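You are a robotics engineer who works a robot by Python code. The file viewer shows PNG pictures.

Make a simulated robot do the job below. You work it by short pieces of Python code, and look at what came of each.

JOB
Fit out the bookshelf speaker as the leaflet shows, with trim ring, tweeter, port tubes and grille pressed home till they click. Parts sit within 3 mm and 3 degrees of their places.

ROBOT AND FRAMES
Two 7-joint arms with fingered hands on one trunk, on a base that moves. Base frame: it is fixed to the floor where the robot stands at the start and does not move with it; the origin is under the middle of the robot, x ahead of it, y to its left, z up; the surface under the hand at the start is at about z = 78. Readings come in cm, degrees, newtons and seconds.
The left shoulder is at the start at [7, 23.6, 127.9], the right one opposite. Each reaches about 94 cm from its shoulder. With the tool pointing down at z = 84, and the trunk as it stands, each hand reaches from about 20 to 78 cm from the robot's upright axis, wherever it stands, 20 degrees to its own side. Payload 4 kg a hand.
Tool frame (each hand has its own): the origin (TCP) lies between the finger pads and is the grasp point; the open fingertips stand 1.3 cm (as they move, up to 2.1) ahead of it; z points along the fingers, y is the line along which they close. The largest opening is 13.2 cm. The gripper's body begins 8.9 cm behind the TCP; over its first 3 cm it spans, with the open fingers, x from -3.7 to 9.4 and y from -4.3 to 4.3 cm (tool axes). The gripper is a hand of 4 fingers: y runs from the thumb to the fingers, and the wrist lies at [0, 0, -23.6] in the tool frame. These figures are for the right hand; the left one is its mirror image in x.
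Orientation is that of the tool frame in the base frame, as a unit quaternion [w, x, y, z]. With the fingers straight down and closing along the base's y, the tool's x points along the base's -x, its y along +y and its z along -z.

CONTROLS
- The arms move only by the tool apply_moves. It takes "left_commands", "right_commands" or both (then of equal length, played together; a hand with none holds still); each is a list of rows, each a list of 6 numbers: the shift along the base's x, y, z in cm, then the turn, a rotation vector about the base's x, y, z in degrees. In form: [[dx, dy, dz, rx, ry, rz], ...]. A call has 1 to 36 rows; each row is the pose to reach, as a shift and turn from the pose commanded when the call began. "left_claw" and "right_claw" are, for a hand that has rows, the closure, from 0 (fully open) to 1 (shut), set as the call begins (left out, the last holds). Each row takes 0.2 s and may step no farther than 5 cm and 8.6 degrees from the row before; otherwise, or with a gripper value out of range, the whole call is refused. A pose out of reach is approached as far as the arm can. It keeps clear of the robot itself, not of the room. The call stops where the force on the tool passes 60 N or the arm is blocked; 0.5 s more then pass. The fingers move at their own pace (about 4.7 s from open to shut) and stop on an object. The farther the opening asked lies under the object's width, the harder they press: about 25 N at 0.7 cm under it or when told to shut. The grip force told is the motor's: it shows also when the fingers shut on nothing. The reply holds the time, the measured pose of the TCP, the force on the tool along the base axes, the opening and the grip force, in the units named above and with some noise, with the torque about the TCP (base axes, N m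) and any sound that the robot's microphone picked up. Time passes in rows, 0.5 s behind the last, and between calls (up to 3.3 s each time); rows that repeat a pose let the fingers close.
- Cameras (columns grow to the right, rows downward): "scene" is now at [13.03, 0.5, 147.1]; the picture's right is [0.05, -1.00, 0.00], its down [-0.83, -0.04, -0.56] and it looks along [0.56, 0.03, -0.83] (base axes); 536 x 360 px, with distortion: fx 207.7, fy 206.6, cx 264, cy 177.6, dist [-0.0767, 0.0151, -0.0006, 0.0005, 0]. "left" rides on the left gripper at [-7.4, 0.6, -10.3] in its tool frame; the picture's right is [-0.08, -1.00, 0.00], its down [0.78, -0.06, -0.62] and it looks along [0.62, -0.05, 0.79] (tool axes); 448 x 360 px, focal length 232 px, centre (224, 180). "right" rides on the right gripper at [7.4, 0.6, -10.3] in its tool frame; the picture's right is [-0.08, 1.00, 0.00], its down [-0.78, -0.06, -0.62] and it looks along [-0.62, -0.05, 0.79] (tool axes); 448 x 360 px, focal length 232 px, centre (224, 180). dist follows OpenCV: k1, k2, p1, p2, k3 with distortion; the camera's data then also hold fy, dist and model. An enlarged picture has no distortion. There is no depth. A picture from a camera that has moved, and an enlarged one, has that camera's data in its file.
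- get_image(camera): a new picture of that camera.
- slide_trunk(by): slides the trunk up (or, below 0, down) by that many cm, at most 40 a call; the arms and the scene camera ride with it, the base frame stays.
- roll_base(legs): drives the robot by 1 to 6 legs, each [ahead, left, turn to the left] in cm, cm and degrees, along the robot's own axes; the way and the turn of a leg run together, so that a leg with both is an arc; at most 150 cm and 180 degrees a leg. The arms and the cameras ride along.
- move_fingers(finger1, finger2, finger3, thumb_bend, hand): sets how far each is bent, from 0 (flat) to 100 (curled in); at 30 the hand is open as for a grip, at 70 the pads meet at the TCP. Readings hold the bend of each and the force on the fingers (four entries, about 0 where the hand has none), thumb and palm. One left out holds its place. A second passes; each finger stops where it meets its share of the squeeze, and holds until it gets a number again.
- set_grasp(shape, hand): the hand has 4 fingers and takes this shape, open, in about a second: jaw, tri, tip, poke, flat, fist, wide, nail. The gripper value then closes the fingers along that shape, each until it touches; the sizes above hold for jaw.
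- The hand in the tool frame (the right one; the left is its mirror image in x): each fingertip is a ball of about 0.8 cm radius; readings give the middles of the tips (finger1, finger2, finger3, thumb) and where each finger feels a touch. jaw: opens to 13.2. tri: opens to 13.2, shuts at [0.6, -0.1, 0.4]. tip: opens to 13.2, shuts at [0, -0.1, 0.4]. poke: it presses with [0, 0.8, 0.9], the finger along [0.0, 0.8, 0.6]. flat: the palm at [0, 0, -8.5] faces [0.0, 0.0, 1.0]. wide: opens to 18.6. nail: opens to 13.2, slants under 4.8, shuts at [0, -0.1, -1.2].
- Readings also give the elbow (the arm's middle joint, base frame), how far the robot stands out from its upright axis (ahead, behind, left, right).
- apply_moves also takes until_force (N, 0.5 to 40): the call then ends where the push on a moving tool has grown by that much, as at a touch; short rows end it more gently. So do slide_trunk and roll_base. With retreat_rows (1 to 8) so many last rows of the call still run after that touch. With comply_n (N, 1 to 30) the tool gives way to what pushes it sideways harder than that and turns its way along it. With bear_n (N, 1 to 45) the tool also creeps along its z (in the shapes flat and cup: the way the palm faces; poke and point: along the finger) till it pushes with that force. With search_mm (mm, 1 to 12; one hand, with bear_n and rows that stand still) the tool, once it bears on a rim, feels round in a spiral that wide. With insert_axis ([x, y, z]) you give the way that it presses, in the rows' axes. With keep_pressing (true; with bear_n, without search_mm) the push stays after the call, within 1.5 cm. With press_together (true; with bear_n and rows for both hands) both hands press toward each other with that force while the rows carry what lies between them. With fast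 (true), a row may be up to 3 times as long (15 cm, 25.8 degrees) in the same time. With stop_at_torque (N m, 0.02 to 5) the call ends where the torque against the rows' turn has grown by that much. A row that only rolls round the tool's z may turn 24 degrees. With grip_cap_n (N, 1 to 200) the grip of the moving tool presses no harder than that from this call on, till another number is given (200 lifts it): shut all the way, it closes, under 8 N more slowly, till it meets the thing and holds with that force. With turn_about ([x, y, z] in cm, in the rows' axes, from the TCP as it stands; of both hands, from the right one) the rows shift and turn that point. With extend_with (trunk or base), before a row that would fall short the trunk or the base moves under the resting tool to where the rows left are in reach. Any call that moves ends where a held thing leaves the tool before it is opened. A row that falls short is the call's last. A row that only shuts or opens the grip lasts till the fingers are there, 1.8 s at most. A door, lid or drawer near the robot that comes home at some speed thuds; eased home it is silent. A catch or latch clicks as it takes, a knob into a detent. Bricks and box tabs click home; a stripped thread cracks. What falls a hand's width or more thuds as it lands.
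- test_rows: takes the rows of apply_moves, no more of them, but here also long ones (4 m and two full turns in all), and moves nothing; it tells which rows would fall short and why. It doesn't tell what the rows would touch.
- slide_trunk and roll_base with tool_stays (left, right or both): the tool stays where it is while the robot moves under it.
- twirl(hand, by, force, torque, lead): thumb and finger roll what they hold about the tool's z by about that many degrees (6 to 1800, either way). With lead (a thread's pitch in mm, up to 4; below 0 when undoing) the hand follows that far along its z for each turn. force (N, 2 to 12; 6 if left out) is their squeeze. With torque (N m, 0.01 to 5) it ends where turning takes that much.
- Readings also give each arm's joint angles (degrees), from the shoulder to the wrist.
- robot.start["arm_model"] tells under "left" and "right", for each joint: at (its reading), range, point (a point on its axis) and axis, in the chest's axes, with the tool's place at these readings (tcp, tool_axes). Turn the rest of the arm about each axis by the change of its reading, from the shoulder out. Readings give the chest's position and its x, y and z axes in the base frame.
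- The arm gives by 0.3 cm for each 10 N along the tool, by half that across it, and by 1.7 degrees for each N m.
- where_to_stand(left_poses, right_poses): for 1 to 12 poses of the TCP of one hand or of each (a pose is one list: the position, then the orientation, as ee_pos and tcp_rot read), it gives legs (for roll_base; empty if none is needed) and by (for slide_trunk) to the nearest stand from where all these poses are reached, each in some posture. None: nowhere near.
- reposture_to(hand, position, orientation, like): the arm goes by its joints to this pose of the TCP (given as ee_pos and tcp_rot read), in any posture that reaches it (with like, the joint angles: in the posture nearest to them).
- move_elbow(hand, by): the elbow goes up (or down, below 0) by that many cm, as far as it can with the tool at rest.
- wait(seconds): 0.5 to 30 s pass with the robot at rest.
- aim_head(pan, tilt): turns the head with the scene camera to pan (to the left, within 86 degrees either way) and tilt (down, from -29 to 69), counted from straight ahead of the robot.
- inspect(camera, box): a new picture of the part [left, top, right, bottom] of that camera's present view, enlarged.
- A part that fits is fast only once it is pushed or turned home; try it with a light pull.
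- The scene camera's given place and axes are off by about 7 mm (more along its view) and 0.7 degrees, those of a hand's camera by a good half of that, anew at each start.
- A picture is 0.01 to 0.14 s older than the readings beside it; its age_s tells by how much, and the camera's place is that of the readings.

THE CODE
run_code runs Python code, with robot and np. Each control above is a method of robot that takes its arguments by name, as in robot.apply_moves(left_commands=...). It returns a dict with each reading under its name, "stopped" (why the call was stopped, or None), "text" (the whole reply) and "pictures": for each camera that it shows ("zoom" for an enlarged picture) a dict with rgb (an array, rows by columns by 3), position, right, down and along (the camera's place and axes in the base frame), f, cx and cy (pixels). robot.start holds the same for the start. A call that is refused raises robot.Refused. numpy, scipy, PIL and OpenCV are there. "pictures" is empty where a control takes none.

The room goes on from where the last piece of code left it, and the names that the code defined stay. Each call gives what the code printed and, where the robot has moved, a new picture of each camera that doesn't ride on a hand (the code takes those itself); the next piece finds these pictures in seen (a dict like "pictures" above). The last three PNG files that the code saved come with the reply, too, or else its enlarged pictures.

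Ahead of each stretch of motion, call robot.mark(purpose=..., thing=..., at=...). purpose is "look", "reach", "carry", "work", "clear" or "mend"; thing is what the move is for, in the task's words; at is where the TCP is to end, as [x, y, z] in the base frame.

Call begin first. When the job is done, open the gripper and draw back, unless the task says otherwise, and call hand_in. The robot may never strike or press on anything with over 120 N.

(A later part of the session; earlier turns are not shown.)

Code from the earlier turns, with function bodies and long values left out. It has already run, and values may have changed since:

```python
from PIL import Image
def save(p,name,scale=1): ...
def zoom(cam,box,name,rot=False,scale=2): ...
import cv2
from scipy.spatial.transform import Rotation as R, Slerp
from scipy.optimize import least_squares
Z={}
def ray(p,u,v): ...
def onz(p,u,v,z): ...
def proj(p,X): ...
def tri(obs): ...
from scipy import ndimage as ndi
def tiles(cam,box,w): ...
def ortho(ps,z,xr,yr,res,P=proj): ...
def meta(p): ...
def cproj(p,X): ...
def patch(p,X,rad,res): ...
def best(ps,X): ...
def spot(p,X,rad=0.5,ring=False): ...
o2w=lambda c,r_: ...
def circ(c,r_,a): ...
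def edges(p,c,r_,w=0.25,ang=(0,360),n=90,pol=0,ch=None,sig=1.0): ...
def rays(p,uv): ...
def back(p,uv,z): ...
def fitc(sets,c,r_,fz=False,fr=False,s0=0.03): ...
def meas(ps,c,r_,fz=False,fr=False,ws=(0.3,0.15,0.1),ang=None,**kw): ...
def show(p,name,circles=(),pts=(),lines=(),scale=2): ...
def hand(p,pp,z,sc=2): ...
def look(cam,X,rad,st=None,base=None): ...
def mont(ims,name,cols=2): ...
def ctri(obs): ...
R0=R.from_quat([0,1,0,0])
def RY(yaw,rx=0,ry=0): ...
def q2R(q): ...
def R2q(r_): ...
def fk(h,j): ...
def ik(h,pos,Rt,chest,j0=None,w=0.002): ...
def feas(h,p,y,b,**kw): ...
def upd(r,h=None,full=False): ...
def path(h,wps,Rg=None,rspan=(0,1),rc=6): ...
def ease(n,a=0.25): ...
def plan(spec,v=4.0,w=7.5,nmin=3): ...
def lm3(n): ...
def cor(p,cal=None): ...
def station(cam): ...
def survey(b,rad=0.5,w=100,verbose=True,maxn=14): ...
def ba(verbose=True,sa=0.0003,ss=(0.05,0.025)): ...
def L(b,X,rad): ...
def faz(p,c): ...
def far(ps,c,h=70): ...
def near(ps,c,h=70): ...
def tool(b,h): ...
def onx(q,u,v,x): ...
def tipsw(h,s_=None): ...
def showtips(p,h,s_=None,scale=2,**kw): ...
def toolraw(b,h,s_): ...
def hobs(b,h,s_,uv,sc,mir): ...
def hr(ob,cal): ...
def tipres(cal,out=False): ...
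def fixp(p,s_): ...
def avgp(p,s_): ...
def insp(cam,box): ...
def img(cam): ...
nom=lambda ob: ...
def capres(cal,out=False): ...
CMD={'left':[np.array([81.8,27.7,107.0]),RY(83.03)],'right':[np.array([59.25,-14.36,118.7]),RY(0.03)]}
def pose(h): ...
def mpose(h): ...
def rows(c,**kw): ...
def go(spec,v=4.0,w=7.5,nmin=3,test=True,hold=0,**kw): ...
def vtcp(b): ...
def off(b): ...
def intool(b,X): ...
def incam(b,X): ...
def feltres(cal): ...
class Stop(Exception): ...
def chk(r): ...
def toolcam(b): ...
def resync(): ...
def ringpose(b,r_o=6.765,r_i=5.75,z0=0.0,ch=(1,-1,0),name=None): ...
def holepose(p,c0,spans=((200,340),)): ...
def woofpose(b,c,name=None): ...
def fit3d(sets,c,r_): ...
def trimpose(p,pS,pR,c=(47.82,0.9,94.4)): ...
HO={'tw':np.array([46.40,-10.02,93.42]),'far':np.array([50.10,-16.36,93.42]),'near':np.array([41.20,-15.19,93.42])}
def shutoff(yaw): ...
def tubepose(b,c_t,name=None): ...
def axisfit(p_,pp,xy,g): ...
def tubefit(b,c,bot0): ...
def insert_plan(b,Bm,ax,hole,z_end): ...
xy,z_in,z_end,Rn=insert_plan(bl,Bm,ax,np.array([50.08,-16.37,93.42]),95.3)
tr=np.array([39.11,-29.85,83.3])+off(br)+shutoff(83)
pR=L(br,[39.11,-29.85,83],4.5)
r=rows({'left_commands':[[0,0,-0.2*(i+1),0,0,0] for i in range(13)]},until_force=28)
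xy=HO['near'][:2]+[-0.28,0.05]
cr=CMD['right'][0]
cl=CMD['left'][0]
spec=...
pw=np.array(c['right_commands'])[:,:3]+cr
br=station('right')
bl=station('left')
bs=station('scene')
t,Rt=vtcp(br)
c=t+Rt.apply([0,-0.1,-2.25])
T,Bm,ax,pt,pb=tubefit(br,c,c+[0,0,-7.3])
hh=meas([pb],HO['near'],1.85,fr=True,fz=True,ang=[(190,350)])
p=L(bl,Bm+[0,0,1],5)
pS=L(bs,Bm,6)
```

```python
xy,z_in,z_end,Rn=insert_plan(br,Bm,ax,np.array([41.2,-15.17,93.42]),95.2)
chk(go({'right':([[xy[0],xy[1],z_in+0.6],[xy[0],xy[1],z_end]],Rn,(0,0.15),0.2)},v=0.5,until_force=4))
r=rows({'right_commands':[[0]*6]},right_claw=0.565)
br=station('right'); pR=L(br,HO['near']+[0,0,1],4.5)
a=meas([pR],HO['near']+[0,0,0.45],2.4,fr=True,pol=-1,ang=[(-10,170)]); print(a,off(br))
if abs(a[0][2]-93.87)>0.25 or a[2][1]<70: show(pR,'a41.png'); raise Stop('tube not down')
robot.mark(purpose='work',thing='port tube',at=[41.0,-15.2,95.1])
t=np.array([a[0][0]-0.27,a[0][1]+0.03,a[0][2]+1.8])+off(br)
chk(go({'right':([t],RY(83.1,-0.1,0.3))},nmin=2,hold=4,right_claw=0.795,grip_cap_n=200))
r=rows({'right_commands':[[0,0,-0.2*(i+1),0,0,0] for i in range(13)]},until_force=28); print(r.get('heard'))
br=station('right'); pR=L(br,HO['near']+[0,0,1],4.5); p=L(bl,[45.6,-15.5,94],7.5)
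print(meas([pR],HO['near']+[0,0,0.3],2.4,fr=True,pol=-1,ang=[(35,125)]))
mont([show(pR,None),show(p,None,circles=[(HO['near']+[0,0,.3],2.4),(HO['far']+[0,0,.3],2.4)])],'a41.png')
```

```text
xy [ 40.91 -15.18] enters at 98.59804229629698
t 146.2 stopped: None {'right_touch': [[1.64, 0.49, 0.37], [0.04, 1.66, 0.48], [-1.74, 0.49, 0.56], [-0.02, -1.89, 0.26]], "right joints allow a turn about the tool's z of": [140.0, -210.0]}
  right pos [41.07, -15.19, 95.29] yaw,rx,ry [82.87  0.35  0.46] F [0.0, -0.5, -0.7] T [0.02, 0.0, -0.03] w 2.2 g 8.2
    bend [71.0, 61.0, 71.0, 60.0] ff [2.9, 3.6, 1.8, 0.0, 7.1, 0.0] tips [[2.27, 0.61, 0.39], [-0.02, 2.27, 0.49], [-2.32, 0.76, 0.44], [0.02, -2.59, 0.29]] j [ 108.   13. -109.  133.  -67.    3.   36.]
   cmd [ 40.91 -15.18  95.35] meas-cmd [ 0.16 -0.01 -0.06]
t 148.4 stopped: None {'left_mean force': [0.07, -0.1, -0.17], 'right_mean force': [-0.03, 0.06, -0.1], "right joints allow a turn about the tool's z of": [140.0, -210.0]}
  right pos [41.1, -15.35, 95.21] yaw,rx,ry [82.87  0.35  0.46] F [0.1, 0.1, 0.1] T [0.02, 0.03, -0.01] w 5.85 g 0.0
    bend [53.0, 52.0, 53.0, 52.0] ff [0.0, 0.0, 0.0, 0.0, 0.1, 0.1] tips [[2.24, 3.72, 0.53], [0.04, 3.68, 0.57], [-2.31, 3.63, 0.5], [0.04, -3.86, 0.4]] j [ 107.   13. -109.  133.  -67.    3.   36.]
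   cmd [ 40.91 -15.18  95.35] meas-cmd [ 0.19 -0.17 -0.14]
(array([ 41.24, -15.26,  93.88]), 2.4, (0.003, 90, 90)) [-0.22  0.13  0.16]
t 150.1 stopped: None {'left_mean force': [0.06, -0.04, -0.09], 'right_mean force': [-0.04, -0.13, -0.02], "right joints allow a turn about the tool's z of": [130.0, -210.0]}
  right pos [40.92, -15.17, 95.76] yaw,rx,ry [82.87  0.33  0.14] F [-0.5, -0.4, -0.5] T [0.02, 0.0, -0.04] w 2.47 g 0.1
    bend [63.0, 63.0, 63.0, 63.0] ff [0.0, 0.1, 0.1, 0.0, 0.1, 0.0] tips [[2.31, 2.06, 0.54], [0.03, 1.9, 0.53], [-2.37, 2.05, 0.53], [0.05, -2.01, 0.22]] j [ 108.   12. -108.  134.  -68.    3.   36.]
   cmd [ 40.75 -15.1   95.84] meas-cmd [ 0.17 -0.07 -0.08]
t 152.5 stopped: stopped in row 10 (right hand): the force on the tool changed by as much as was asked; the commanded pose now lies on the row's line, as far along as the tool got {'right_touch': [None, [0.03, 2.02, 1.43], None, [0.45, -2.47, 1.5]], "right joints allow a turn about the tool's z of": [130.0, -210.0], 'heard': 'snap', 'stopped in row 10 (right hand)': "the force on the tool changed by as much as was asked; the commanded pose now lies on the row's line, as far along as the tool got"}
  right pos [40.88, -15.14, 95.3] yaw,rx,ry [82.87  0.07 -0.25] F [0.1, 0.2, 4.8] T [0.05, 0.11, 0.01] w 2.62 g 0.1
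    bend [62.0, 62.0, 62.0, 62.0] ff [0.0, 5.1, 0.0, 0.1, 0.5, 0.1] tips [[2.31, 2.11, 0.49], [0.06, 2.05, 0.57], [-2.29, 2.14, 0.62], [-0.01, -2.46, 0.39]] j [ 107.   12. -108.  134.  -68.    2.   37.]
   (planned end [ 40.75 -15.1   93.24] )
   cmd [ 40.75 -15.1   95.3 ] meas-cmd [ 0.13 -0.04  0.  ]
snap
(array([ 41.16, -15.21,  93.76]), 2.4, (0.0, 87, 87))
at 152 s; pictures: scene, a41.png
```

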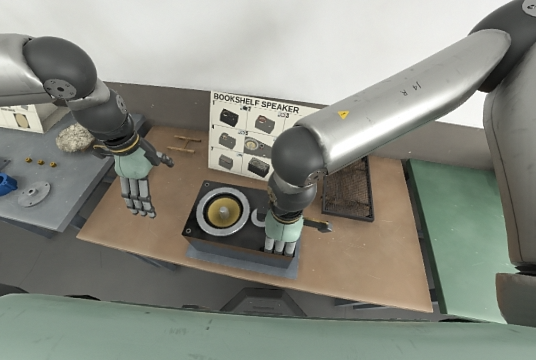

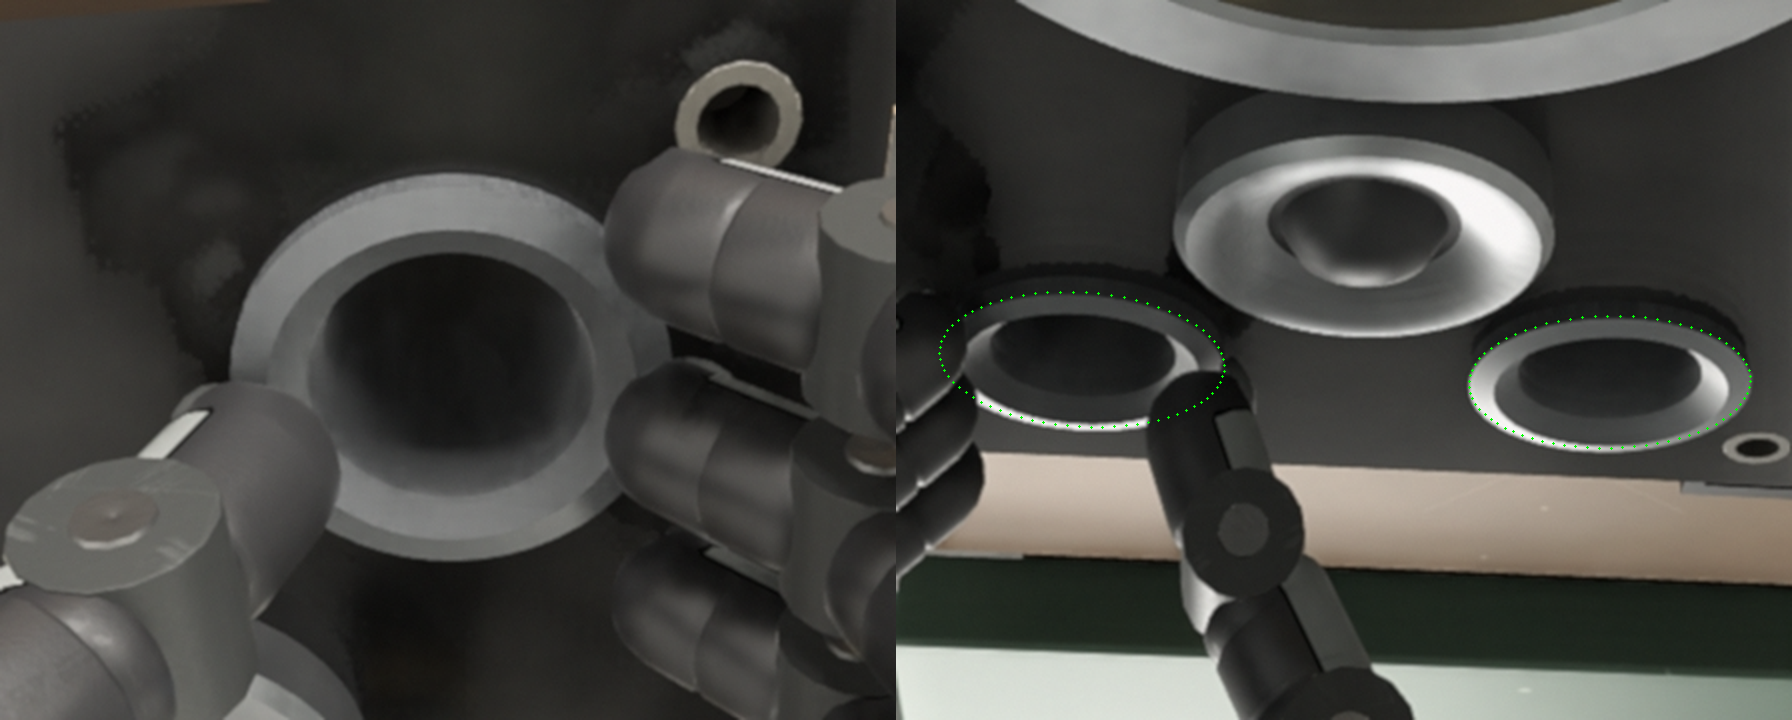

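```python
def boxR(g): return (R.from_rotvec(np.radians([g['rx'],g['ry'],0]))*R.from_euler('z',g['yaw'],degrees=True)).as_matrix()
def boxpt(g,q): return np.array([g['x'],g['y'],g['z']])+(np.array(q,float)*[g['L']/2,g['W']/2,-g['H']])@boxR(g).T
SIDES={'+L':([1,-1],[1,1],[1,0]),'-L':([-1,-1],[-1,1],[-1,0]),'+W':([-1,1],[1,1],[0,1]),'-W':([-1,-1],[1,-1],[0,-1])}
def boxedges(p,g,w=0.4,sides=SIDES,n=40,ming=0.3,ch=(1,0.3,0),levels=None,pol=1):
    q=cor(p); I=cv2.GaussianBlur(p['rgb'].astype(np.float32),(0,0),1.0)@np.array(ch,np.float32); H_,W_=I.shape; out=[]; t=np.linspace(-w,w,41)
    for k in sides:
        a,b,nn=SIDES[k]; N=boxR(g)@np.r_[nn,0]; lv=(1 if (q['position']-boxpt(g,a+[0]))@N>0 else 0) if levels is None else levels
        A,Bq=boxpt(g,a+[lv]),boxpt(g,b+[lv])
        for s_ in np.linspace(0.04,0.96,n):
            P=A+(Bq-A)*s_+t[:,None]*N
            if ((P-q['position'])@q['along']).min()<1: continue
            uv=proj(q,P)
            if uv.min()<2 or (uv[:,0]>W_-2).any() or (uv[:,1]>H_-2).any(): continue
            v=ndi.map_coordinates(I,[uv[:,1]-.5,uv[:,0]-.5],order=1); gg=np.gradient(ndi.gaussian_filter1d(v,1.5))/max(np.linalg.norm(uv[1]-uv[0]),1e-6); gg=gg*pol if pol else abs(gg); j=np.argmax(gg)
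            if 2<j<38 and gg[j]>ming: out.append((a+[lv],b+[lv],uv[j],k))
    return out
def boxfit(ps,g,free,ws=(0.6,0.3,0.2),extra=(),**kw):
    g=dict(g)
    for w in ws:
        E=[(p,boxedges(p,g,w,**kw)) for p in ps]+[(p,boxedges(p,g,min(w,0.2),**k2)) for p,k2 in extra]; E=[(p,e) for p,e in E if e]
        Os=np.concatenate([np.tile(cor(p)['position'],(len(e),1)) for p,e in E]); Ds=np.concatenate([rays(p,np.array([x[2] for x in e]))[1] for p,e in E]); As=np.array([x[0] for p,e in E for x in e]); Bs=np.array([x[1] for p,e in E for x in e])
        def f(x):
            h=dict(g,**dict(zip(free,x))); A=boxpt(h,As); n=np.cross(boxpt(h,Bs)-A,Ds); return ((A-Os)*n).sum(1)/np.linalg.norm(n,axis=1)
        s_=least_squares(f,[g[k] for k in free],loss='soft_l1',f_scale=0.05); s_=least_squares(f,s_.x,loss='cauchy',f_scale=0.025); g.update(zip(free,s_.x))
    print({k:round(float(v),2) for k,v in g.items()},'res',np.median(abs(s_.fun)).round(3),(abs(s_.fun)<0.05).sum(),len(s_.fun)); return g
def boxlines(g): return [(boxpt(g,a+[lv]),boxpt(g,b+[lv])) for a,b,_ in SIDES.values() for lv in(0,1)]
G=dict(x=68.4,y=-41.2,z=82.6,yaw=-8.2,L=29.5,W=17.6,H=2.2,rx=0,ry=0)
Z['s66_gr']=L(bs,[68,-41,82],16)
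G=boxfit([Z['s_gr'],Z['r_gr']],G,['x','y','z','yaw','L','W','H'])
mont([show(Z[k],None,lines=boxlines(G),scale=1.7) for k in('s_gr','r_gr','s66_gr')],'a42.png')
```

```text
{'x': 68.42, 'y': -41.25, 'z': 82.29, 'yaw': -8.36, 'L': 29.69, 'W': 17.65, 'H': 2.17, 'rx': 0.0, 'ry': 0.0} res 0.018 232 273
at 152 s; pictures: a42.png
```

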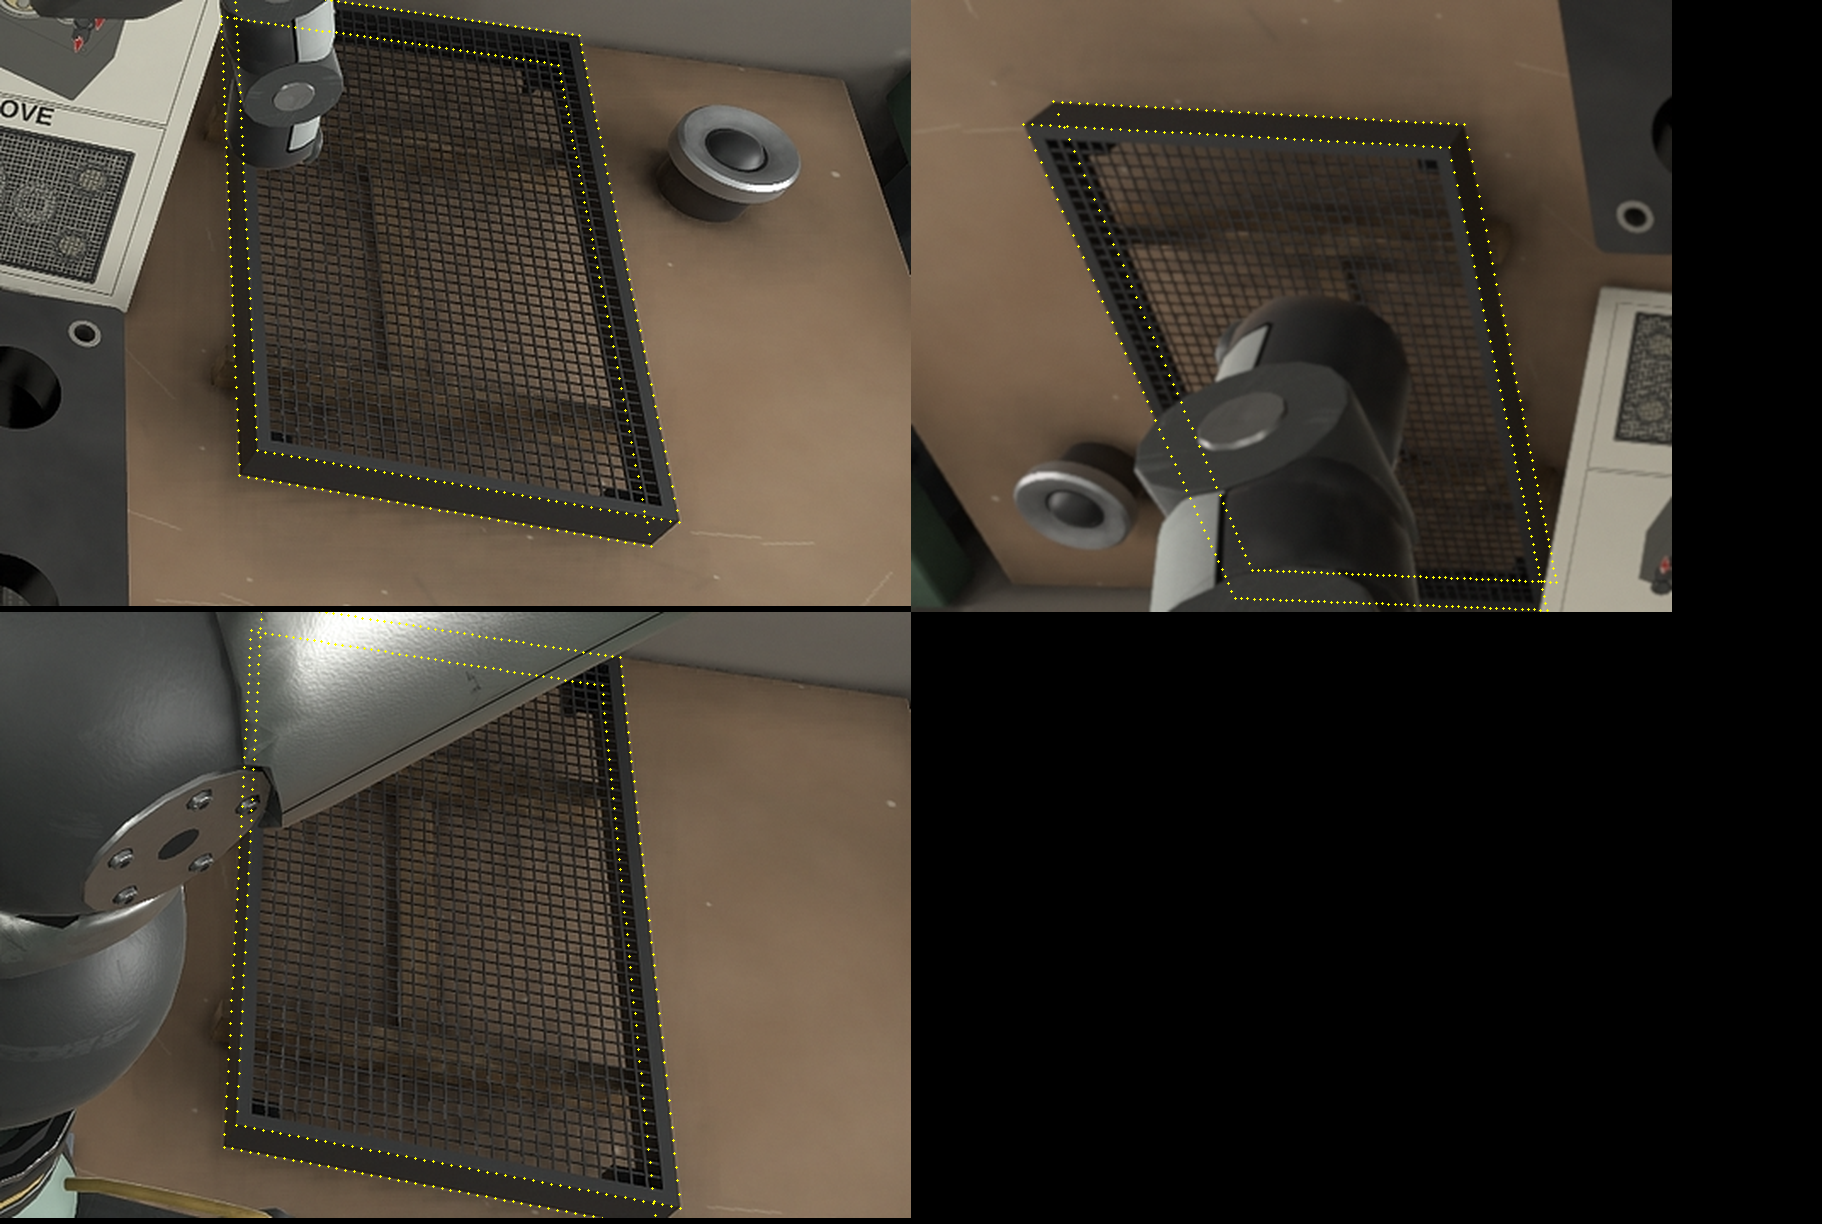

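```python
robot.mark(purpose='clear',thing='port tube',at=[42,-16.5,98.5])
cr=CMD['right'][0]; chk(go({'right':([[cr[0],cr[1],97.3],[42,-16.5,98.5]],None)},v=2))
robot.mark(purpose='reach',thing='grille',at=[68.4,-41.25,80.7])
chk(upd(robot.set_grasp(shape='wide',hand='right'),'right'))
chk(go({'right':([[54,-32,98],[68.2,-41.2,93],[68.2,-41.2,84]],RY(-8.2),(0,0.75))},right_claw=0))
br=station('right'); survey(br); bs=station('scene'); survey(bs); en=ba(False)
t,Rt=vtcp(br); print(t,(Rt*R0.inv()).as_euler('zxy',degrees=True),off(br))
pS=L(bs,[68,-41,82],16); pC=L(bs,[46.9,-5,93.5],13)
G1=boxfit([br],G,['x','y','z','yaw'],sides=['+W','-W','+L'])
mont([showtips(br,'right',lines=boxlines(G1)),show(pS,None,lines=boxlines(G),scale=1.67),show(pC,None,scale=1.67)],'a43.png')
```

```text
t 153.5 stopped: None {"right joints allow a turn about the tool's z of": [140.0, -210.0]}
  right pos [42.16, -16.58, 98.17] yaw,rx,ry [82.87  0.08 -0.09] F [0.3, 0.5, -0.2] T [-0.02, -0.02, -0.02] w 2.75 g 0.1
    bend [62.0, 62.0, 62.0, 62.0] ff [0.0, 0.0, 0.1, 0.0, 0.0, 0.0] tips [[2.31, 2.11, 0.49], [0.02, 2.15, 0.51], [-2.29, 2.14, 0.62], [-0.04, -2.31, 0.4]] j [ 111.   17. -106.  135.  -69.    7.   34.]
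   cmd [ 42.  -16.5  98.5] meas-cmd [ 0.16 -0.08 -0.33]
t 154.4 stopped: None {}
  right pos [42.14, -16.53, 98.17] yaw,rx,ry [82.87  0.08 -0.09] F [0.4, 0.2, 0.5] T [0.0, 0.0, -0.01] w 15.06 g 0.0
    bend [5.0, 9.0, 7.0, 33.0] ff [0.1, 0.0, 0.1, 0.0, 0.0, 0.0] tips [[2.32, 9.86, -0.98], [-0.04, 9.58, -0.78], [-2.32, 9.78, -0.87], [-0.01, -9.74, -1.12]] j [ 111.   16. -106.  135.  -69.    7.   34.]
t 160.0 stopped: None {"right joints allow a turn about the tool's z of": [130.0, -230.0]}
  right pos [68.44, -41.19, 83.64] yaw,rx,ry [-8.37 -0.37 -0.32] F [0.8, -0.6, 0.4] T [0.0, -0.04, -0.01] w 18.61 g 0.0
    bend [1.0, 2.0, 2.0, 0.0] ff [0.0, 0.0, 0.0, 0.0, 0.0, 0.0] tips [[2.31, 10.25, -1.27], [-0.05, 10.2, -1.25], [-2.33, 10.15, -1.32], [0.02, -10.25, -1.71]] j [  93.   36. -121.   80.  -61.    7.   53.]
   cmd [ 68.2 -41.2  84. ] meas-cmd [ 0.24  0.01 -0.36]
right69 1 of 1 median offset [ 0.05 -0.06] []
scene70 36 of 36 median offset [0. 0.] [('FL', [0.02, -0.01]), ('NR', [0.02, -0.01]), ('NL', [0.02, -0.0]), ('FR', [0.04, -0.01])]
[ 68.48 -41.15  83.64] [-8.36 -0.39 -0.23] [-0.28 -0.05  0.36]
{'x': 68.27, 'y': -41.16, 'z': 82.38, 'yaw': -8.37, 'L': 29.69, 'W': 17.65, 'H': 2.17, 'rx': 0.0, 'ry': 0.0} res 0.013 92 99
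at 160 s; pictures: scene, a43.png
```

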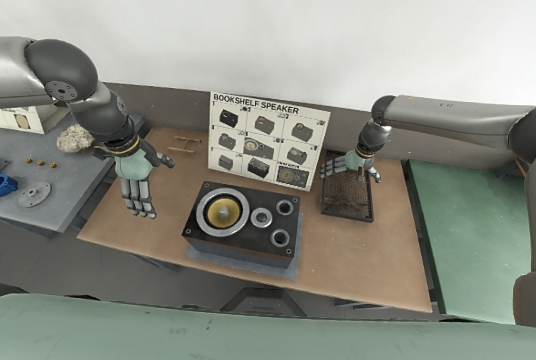

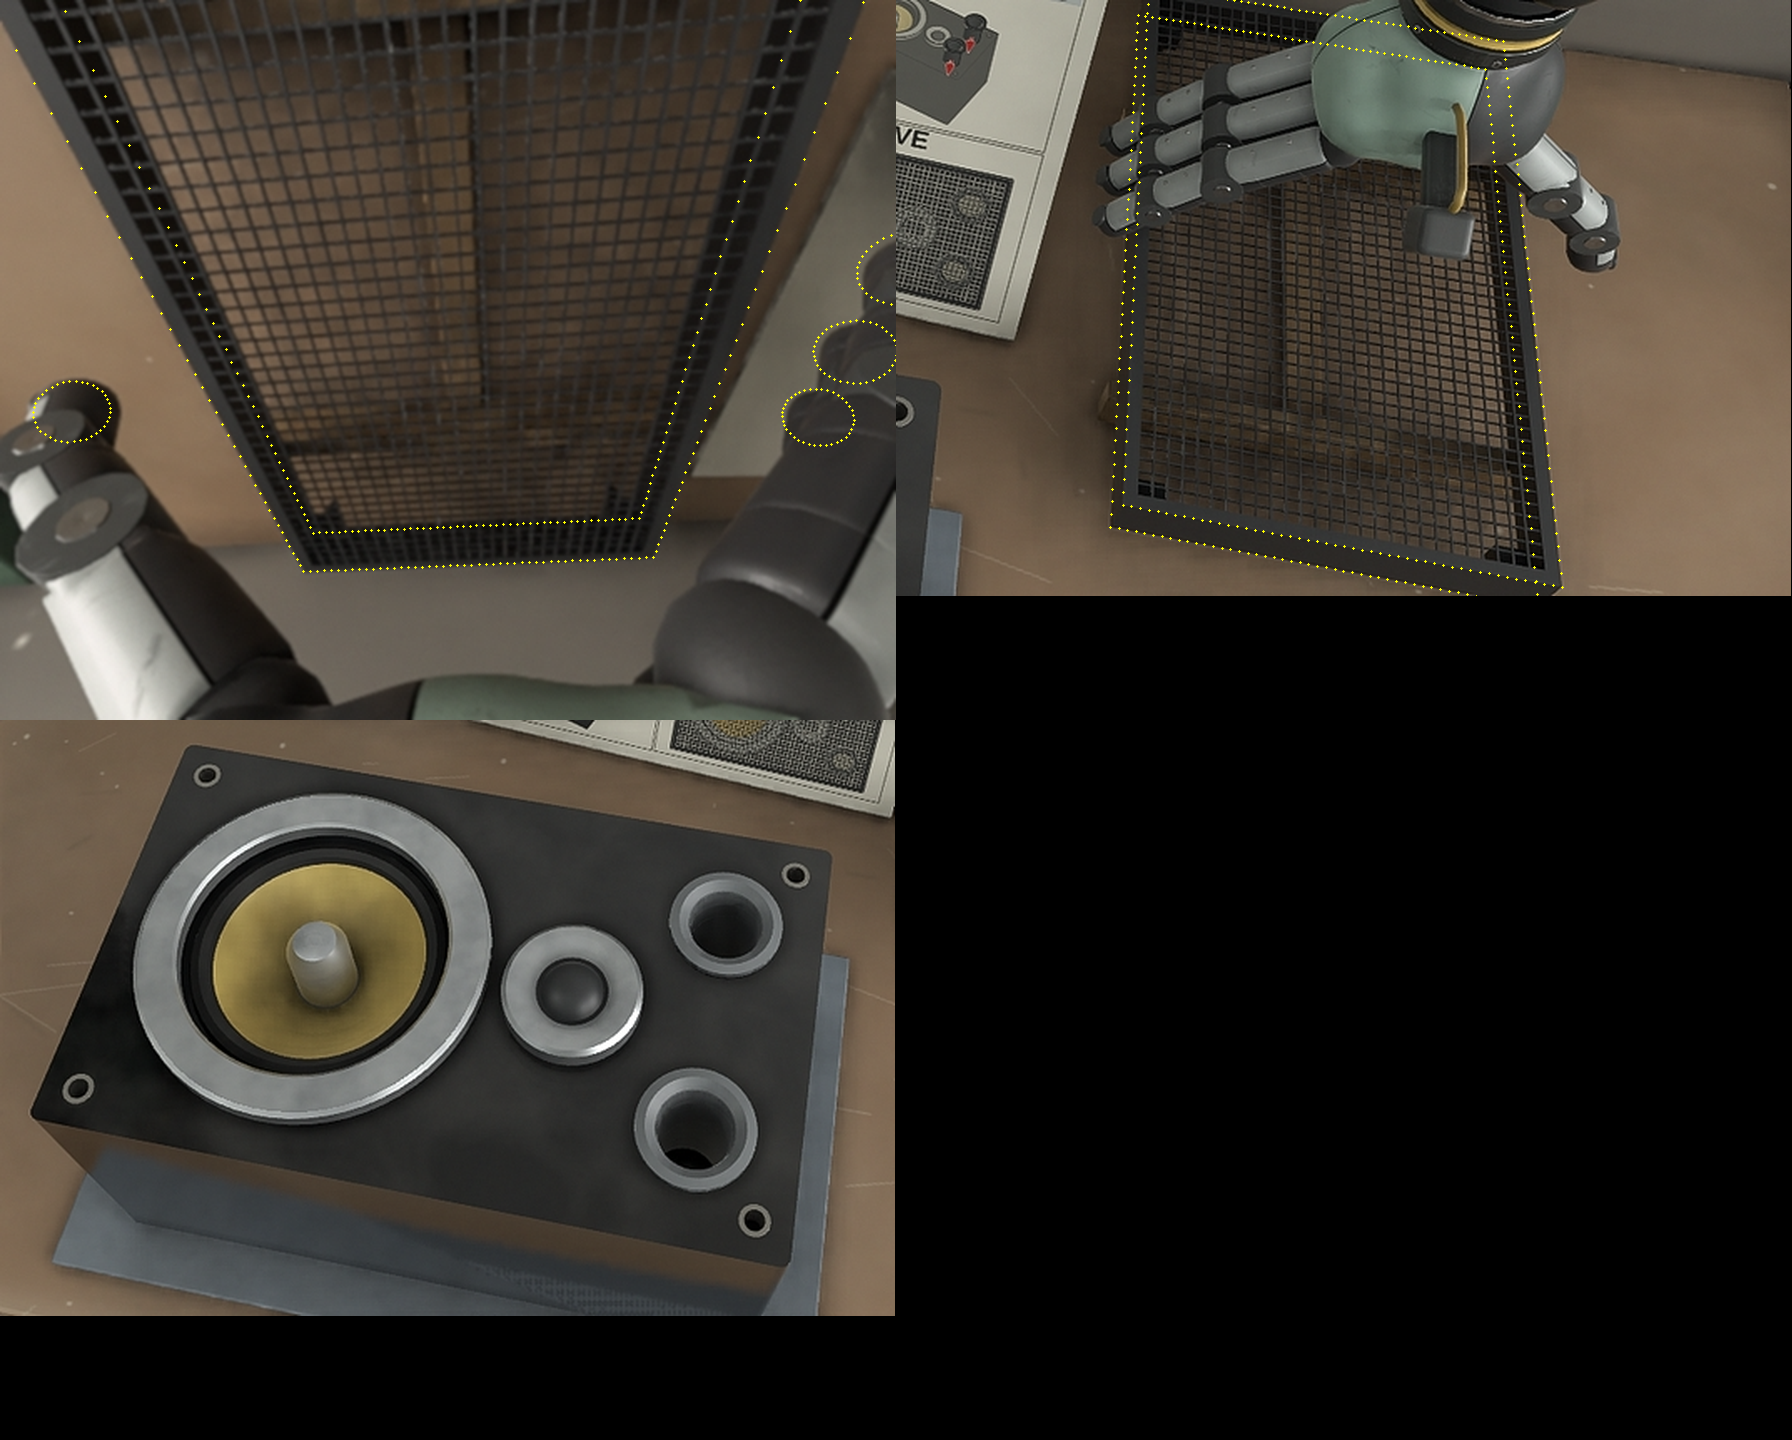

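```python
pa=L(br,boxpt(G1,[0.9,0.85,1]),2.5); pb=L(br,boxpt(G1,[0.9,-0.85,1]),2.5); pc=L(br,boxpt(G1,[0,1,0]),4); pd=L(br,boxpt(G1,[0,-1,0]),4); pe=L(br,boxpt(G1,[1,0,0]),9)
Z['s70_gr']=pS
G2=boxfit([Z['s_gr'],Z['r_gr'],pS,pa,pb,pc,pd,pe],G1,['x','y','z','yaw','L','W','H'],ws=(0.4,0.2))
G1=boxfit([pa,pb,pc,pd,pe],G2,['x','y','z','yaw'],sides=['+W','-W','+L'],ws=(0.4,0.2))
def peg(g,i,j,d): return np.array([g['x'],g['y'],g['z']])+boxR(g)@[13.5*i,7.5*j,-g['H']-d]
mont([show(q_,None,lines=boxlines(G1),circles=[(peg(G1,1,j,d),0.3) for j in(1,-1) for d in(0,1.0)]) for q_ in(pa,pb)]+[np.clip(show(q_,None).astype(float)*2.5,0,255).astype(np.uint8) for q_ in (pa,pb)],'a44.png')
```

```text
{'x': 68.33, 'y': -41.17, 'z': 82.42, 'yaw': -8.38, 'L': 29.62, 'W': 17.6, 'H': 2.19, 'rx': 0.0, 'ry': 0.0} res 0.015 408 480
{'x': 68.33, 'y': -41.17, 'z': 82.42, 'yaw': -8.38, 'L': 29.62, 'W': 17.6, 'H': 2.19, 'rx': 0.0, 'ry': 0.0} res 0.005 89 89
at 160 s; pictures: a44.png
```

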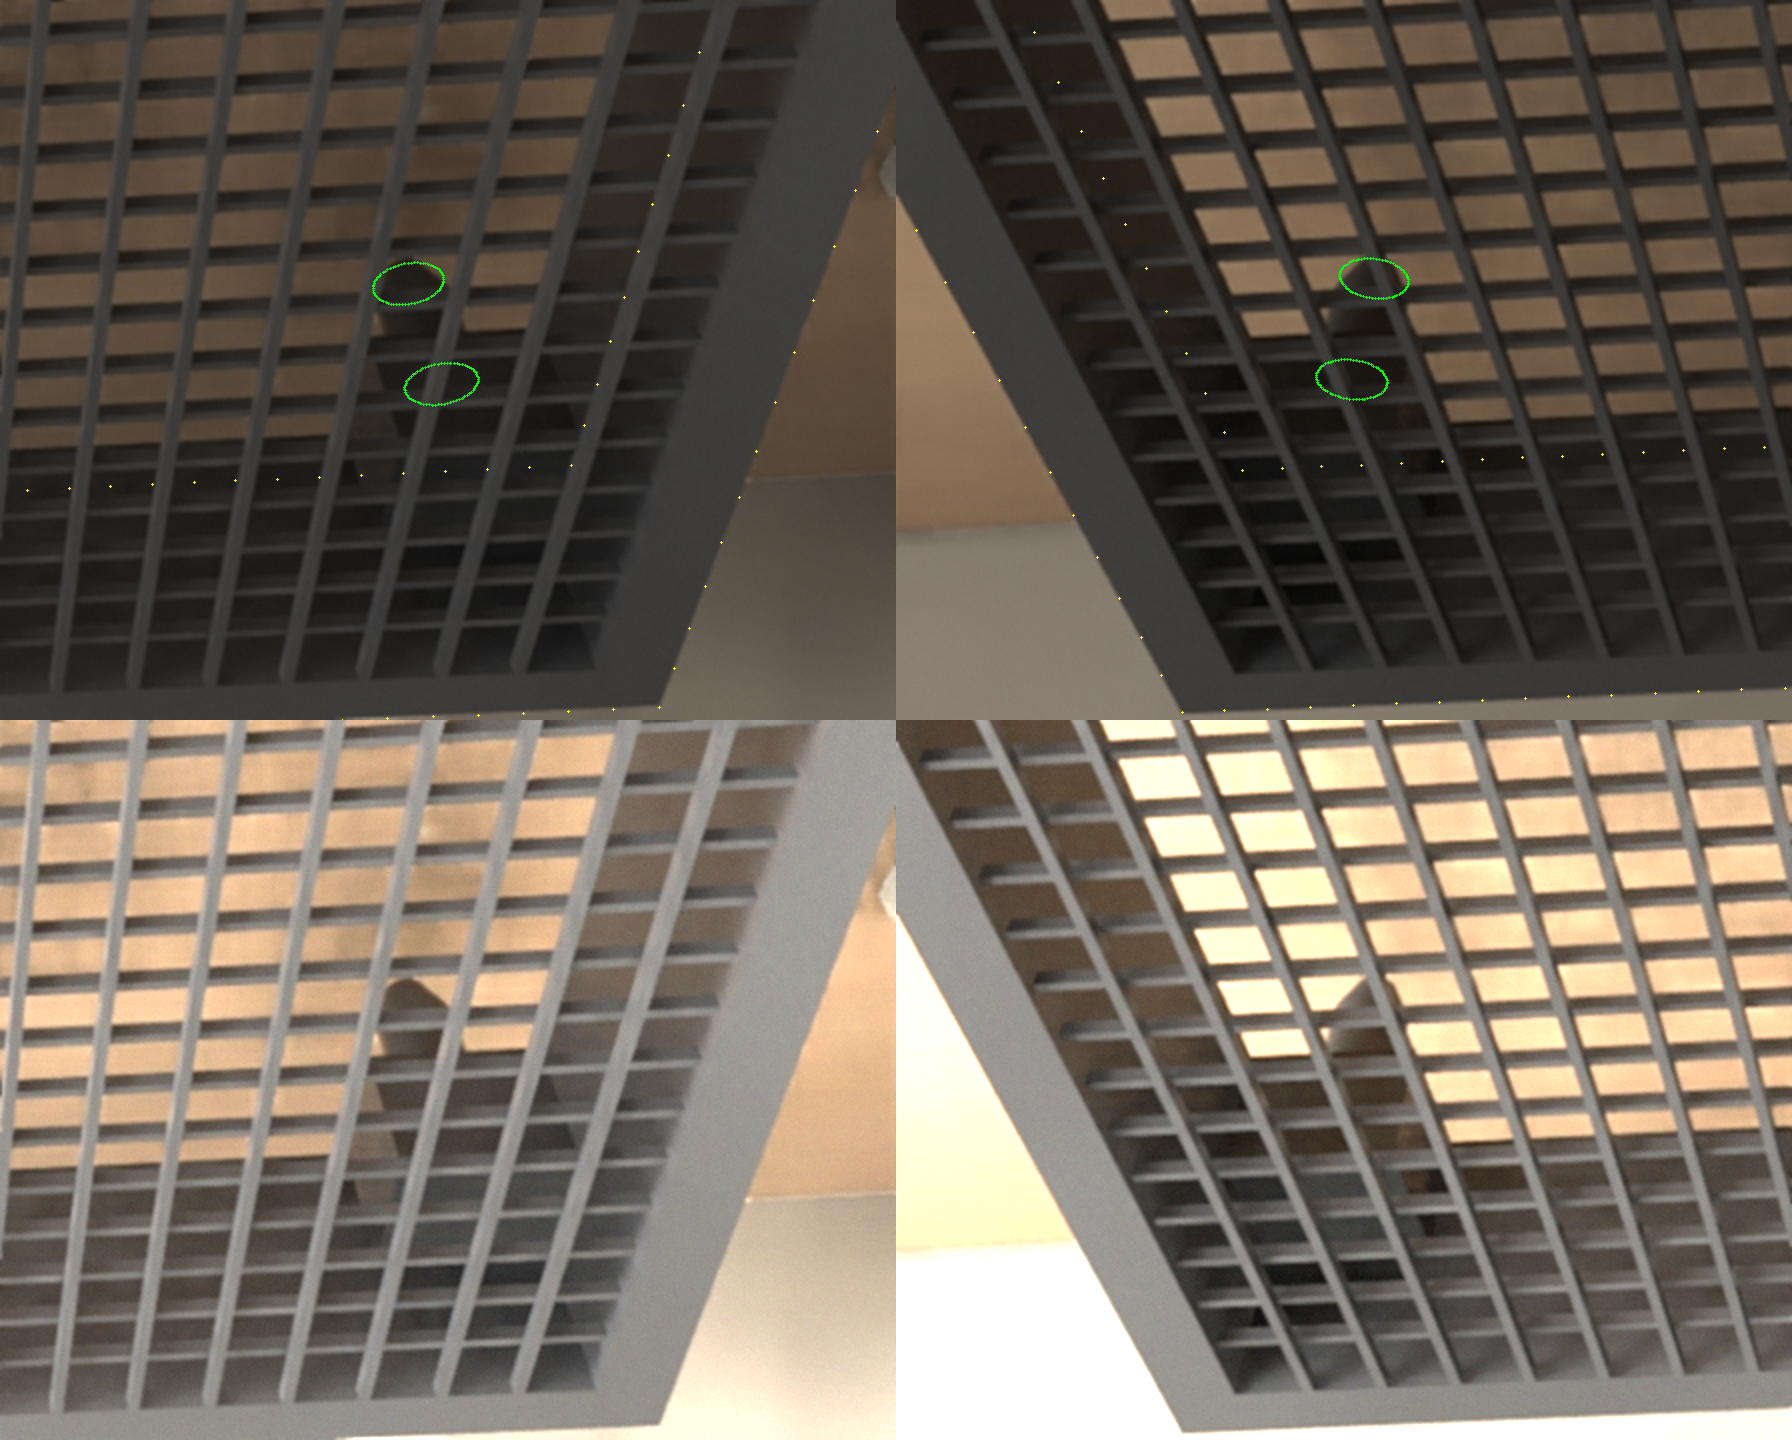

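```python
G=G1
tr=np.array([G['x'],G['y'],G['z']-1.68])+off(br)-RY(-8.4).apply([0,-0.07,0])
r=go({'right':([tr+[0,0,2],tr],RY(-8.2,0.35,0.25),(0,0.5))},v=0.8,until_force=3)
r=rows({'right_commands':[[0]*6]*2},right_claw=1,grip_cap_n=10)
def grille_in_hand(b,g):
    ps=[L(b,boxpt(g,q),r_) for q,r_ in(([0.75,1,0],4),([0.75,-1,0],4),([-0.25,1,0],3),([-0.25,-1,0],3),([1,0,0],9))]
    g=boxfit(ps,g,['x','y','z','yaw','rx','ry'],sides=['+W','-W','+L'],ws=(0.5,0.25,0.15)); print('in tool',intool(b,[g['x'],g['y'],g['z']])); return g,ps
br=station('right'); g,_=grille_in_hand(br,G); Image.fromarray(showtips(br,'right',lines=boxlines(g))).save('a45.png')
```

```text
t 161.7 stopped: None {"right joints allow a turn about the tool's z of": [130.0, -230.0]}
  right pos [68.15, -41.04, 80.96] yaw,rx,ry [-8.38 -0.1   0.24] F [0.1, 0.2, 0.2] T [-0.02, 0.0, -0.03] w 18.61 g 0.1
    bend [1.0, 2.0, 2.0, 0.0] ff [0.0, 0.0, 0.1, 0.1, 0.0, 0.0] tips [[2.31, 10.25, -1.27], [-0.05, 10.2, -1.25], [-2.33, 10.15, -1.32], [0.02, -10.25, -1.71]] j [  90.   35. -122.   77.  -59.    7.   52.]
   cmd [ 68.06 -41.16  81.1 ] meas-cmd [ 0.09  0.12 -0.14]
t 163.1 stopped: None {'left_mean force': [-0.08, -0.16, 0.08], 'right_mean force': [0.48, 0.36, 1.0], 'right_touch': [[2.3, 8.57, -1.48], [-0.1, 8.61, -1.44], [-2.29, 8.57, -1.47], [-0.02, -8.95, -1.46]], "right joints allow a turn about the tool's z of": [130.0, -230.0]}
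  right pos [68.07, -41.13, 80.91] yaw,rx,ry [-8.38  0.01  0.11] F [0.1, 0.5, 2.5] T [0.02, 0.03, 0.04] w 17.52 g 10.2
    bend [10.0, 10.0, 10.0, 0.0] ff [3.7, 3.4, 2.6, 0.0, 8.1, 0.1] tips [[2.27, 9.53, -0.85], [-0.03, 9.48, -0.83], [-2.24, 9.56, -0.82], [0.02, -9.87, -1.2]] j [  90.   36. -122.   77.  -59.    7.   52.]
   cmd [ 68.06 -41.16  81.1 ] meas-cmd [ 0.01  0.03 -0.19]
{'x': 69.09, 'y': -41.51, 'z': 82.38, 'yaw': -7.3, 'L': 29.62, 'W': 17.6, 'H': 2.19, 'rx': 0.53, 'ry': 1.08} res 0.008 80 87
in tool [-1.01 -0.22 -1.49]
at 163 s; pictures: scene, a45.png
```

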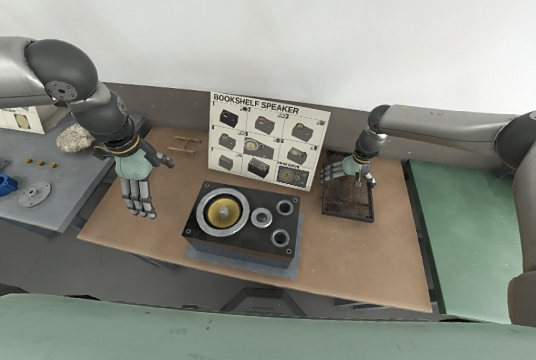

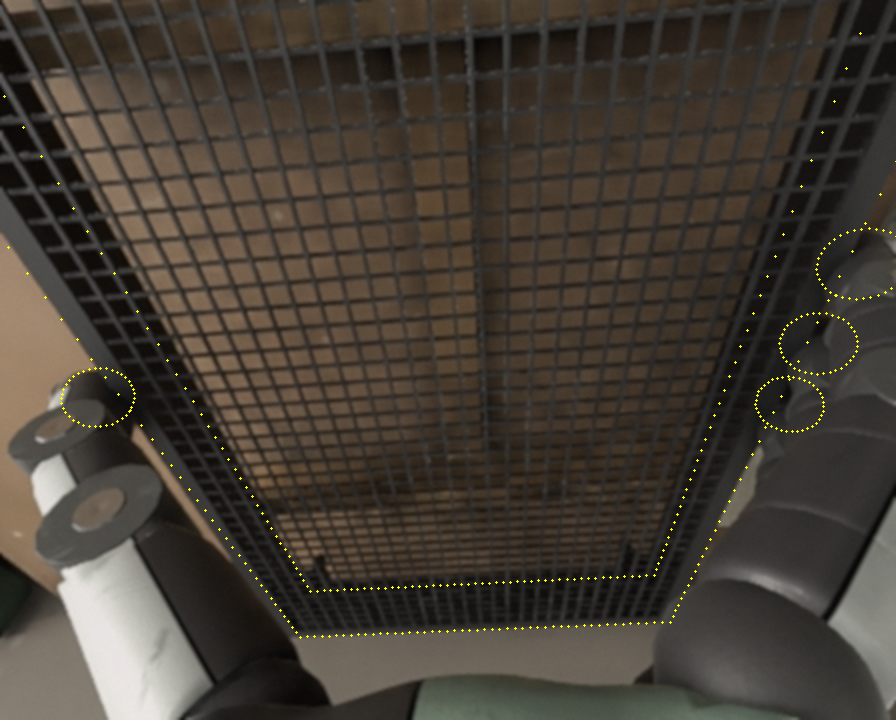

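```python
robot.mark(purpose='carry',thing='grille',at=[46.8,-5.3,94.3])
chk(go({'right':([CMD['right'][0]+[0,0,2.5]],None)},v=0.8))
br=station('right'); bs=station('scene'); survey(bs); en=ba(False); pS=L(bs,[68,-41,84],17)
g=dict(G,z=G['z']+2.5)
def gviews(b,g): return [L(b,boxpt(g,q),r_) for q,r_ in(([0.75,1,0],4),([0.75,-1,0],4),([-0.25,-1,0],3),([1,0,0],9))]
ps=gviews(br,g); g=boxfit(ps+[pS],g,['x','y','z','yaw','rx','ry']); print('in tool',intool(br,[g['x'],g['y'],g['z']]))
mont([show(br,None,lines=boxlines(g)),show(pS,None,lines=boxlines(g),scale=1.67)],'a46.png')
```

```text
t 164.4 stopped: None {'right_touch': [[2.32, 8.63, -1.43], [-0.03, 8.59, -1.38], [-2.29, 8.56, -1.39], [-0.03, -9.05, -1.39]], "right joints allow a turn about the tool's z of": [130.0, -230.0]}
  right pos [68.33, -40.99, 83.26] yaw,rx,ry [-8.38  0.01  0.11] F [0.1, -0.3, -2.0] T [-0.01, 0.02, 0.01] w 17.51 g 10.0
    bend [10.0, 10.0, 10.0, 0.0] ff [3.4, 3.1, 2.1, 0.1, 8.5, 0.2] tips [[2.27, 9.53, -0.85], [-0.03, 9.48, -0.83], [-2.24, 9.56, -0.82], [0.03, -9.84, -1.32]] j [  92.   37. -120.   79.  -62.    7.   52.]
   cmd [ 68.06 -41.16  83.6 ] meas-cmd [ 0.27  0.17 -0.34]
scene73 35 of 35 median offset [-0.01  0.  ] [('FL', [0.01, -0.01]), ('NR', [0.02, -0.0]), ('NL', [0.01, -0.01]), ('FR', [0.02, -0.01])]
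{'x': 68.36, 'y': -41.37, 'z': 84.8, 'yaw': -8.25, 'L': 29.62, 'W': 17.6, 'H': 2.19, 'rx': 0.16, 'ry': 0.56} res 0.012 190 225
in tool [-0.14 -0.23 -1.51]
at 164 s; pictures: scene, a46.png
```

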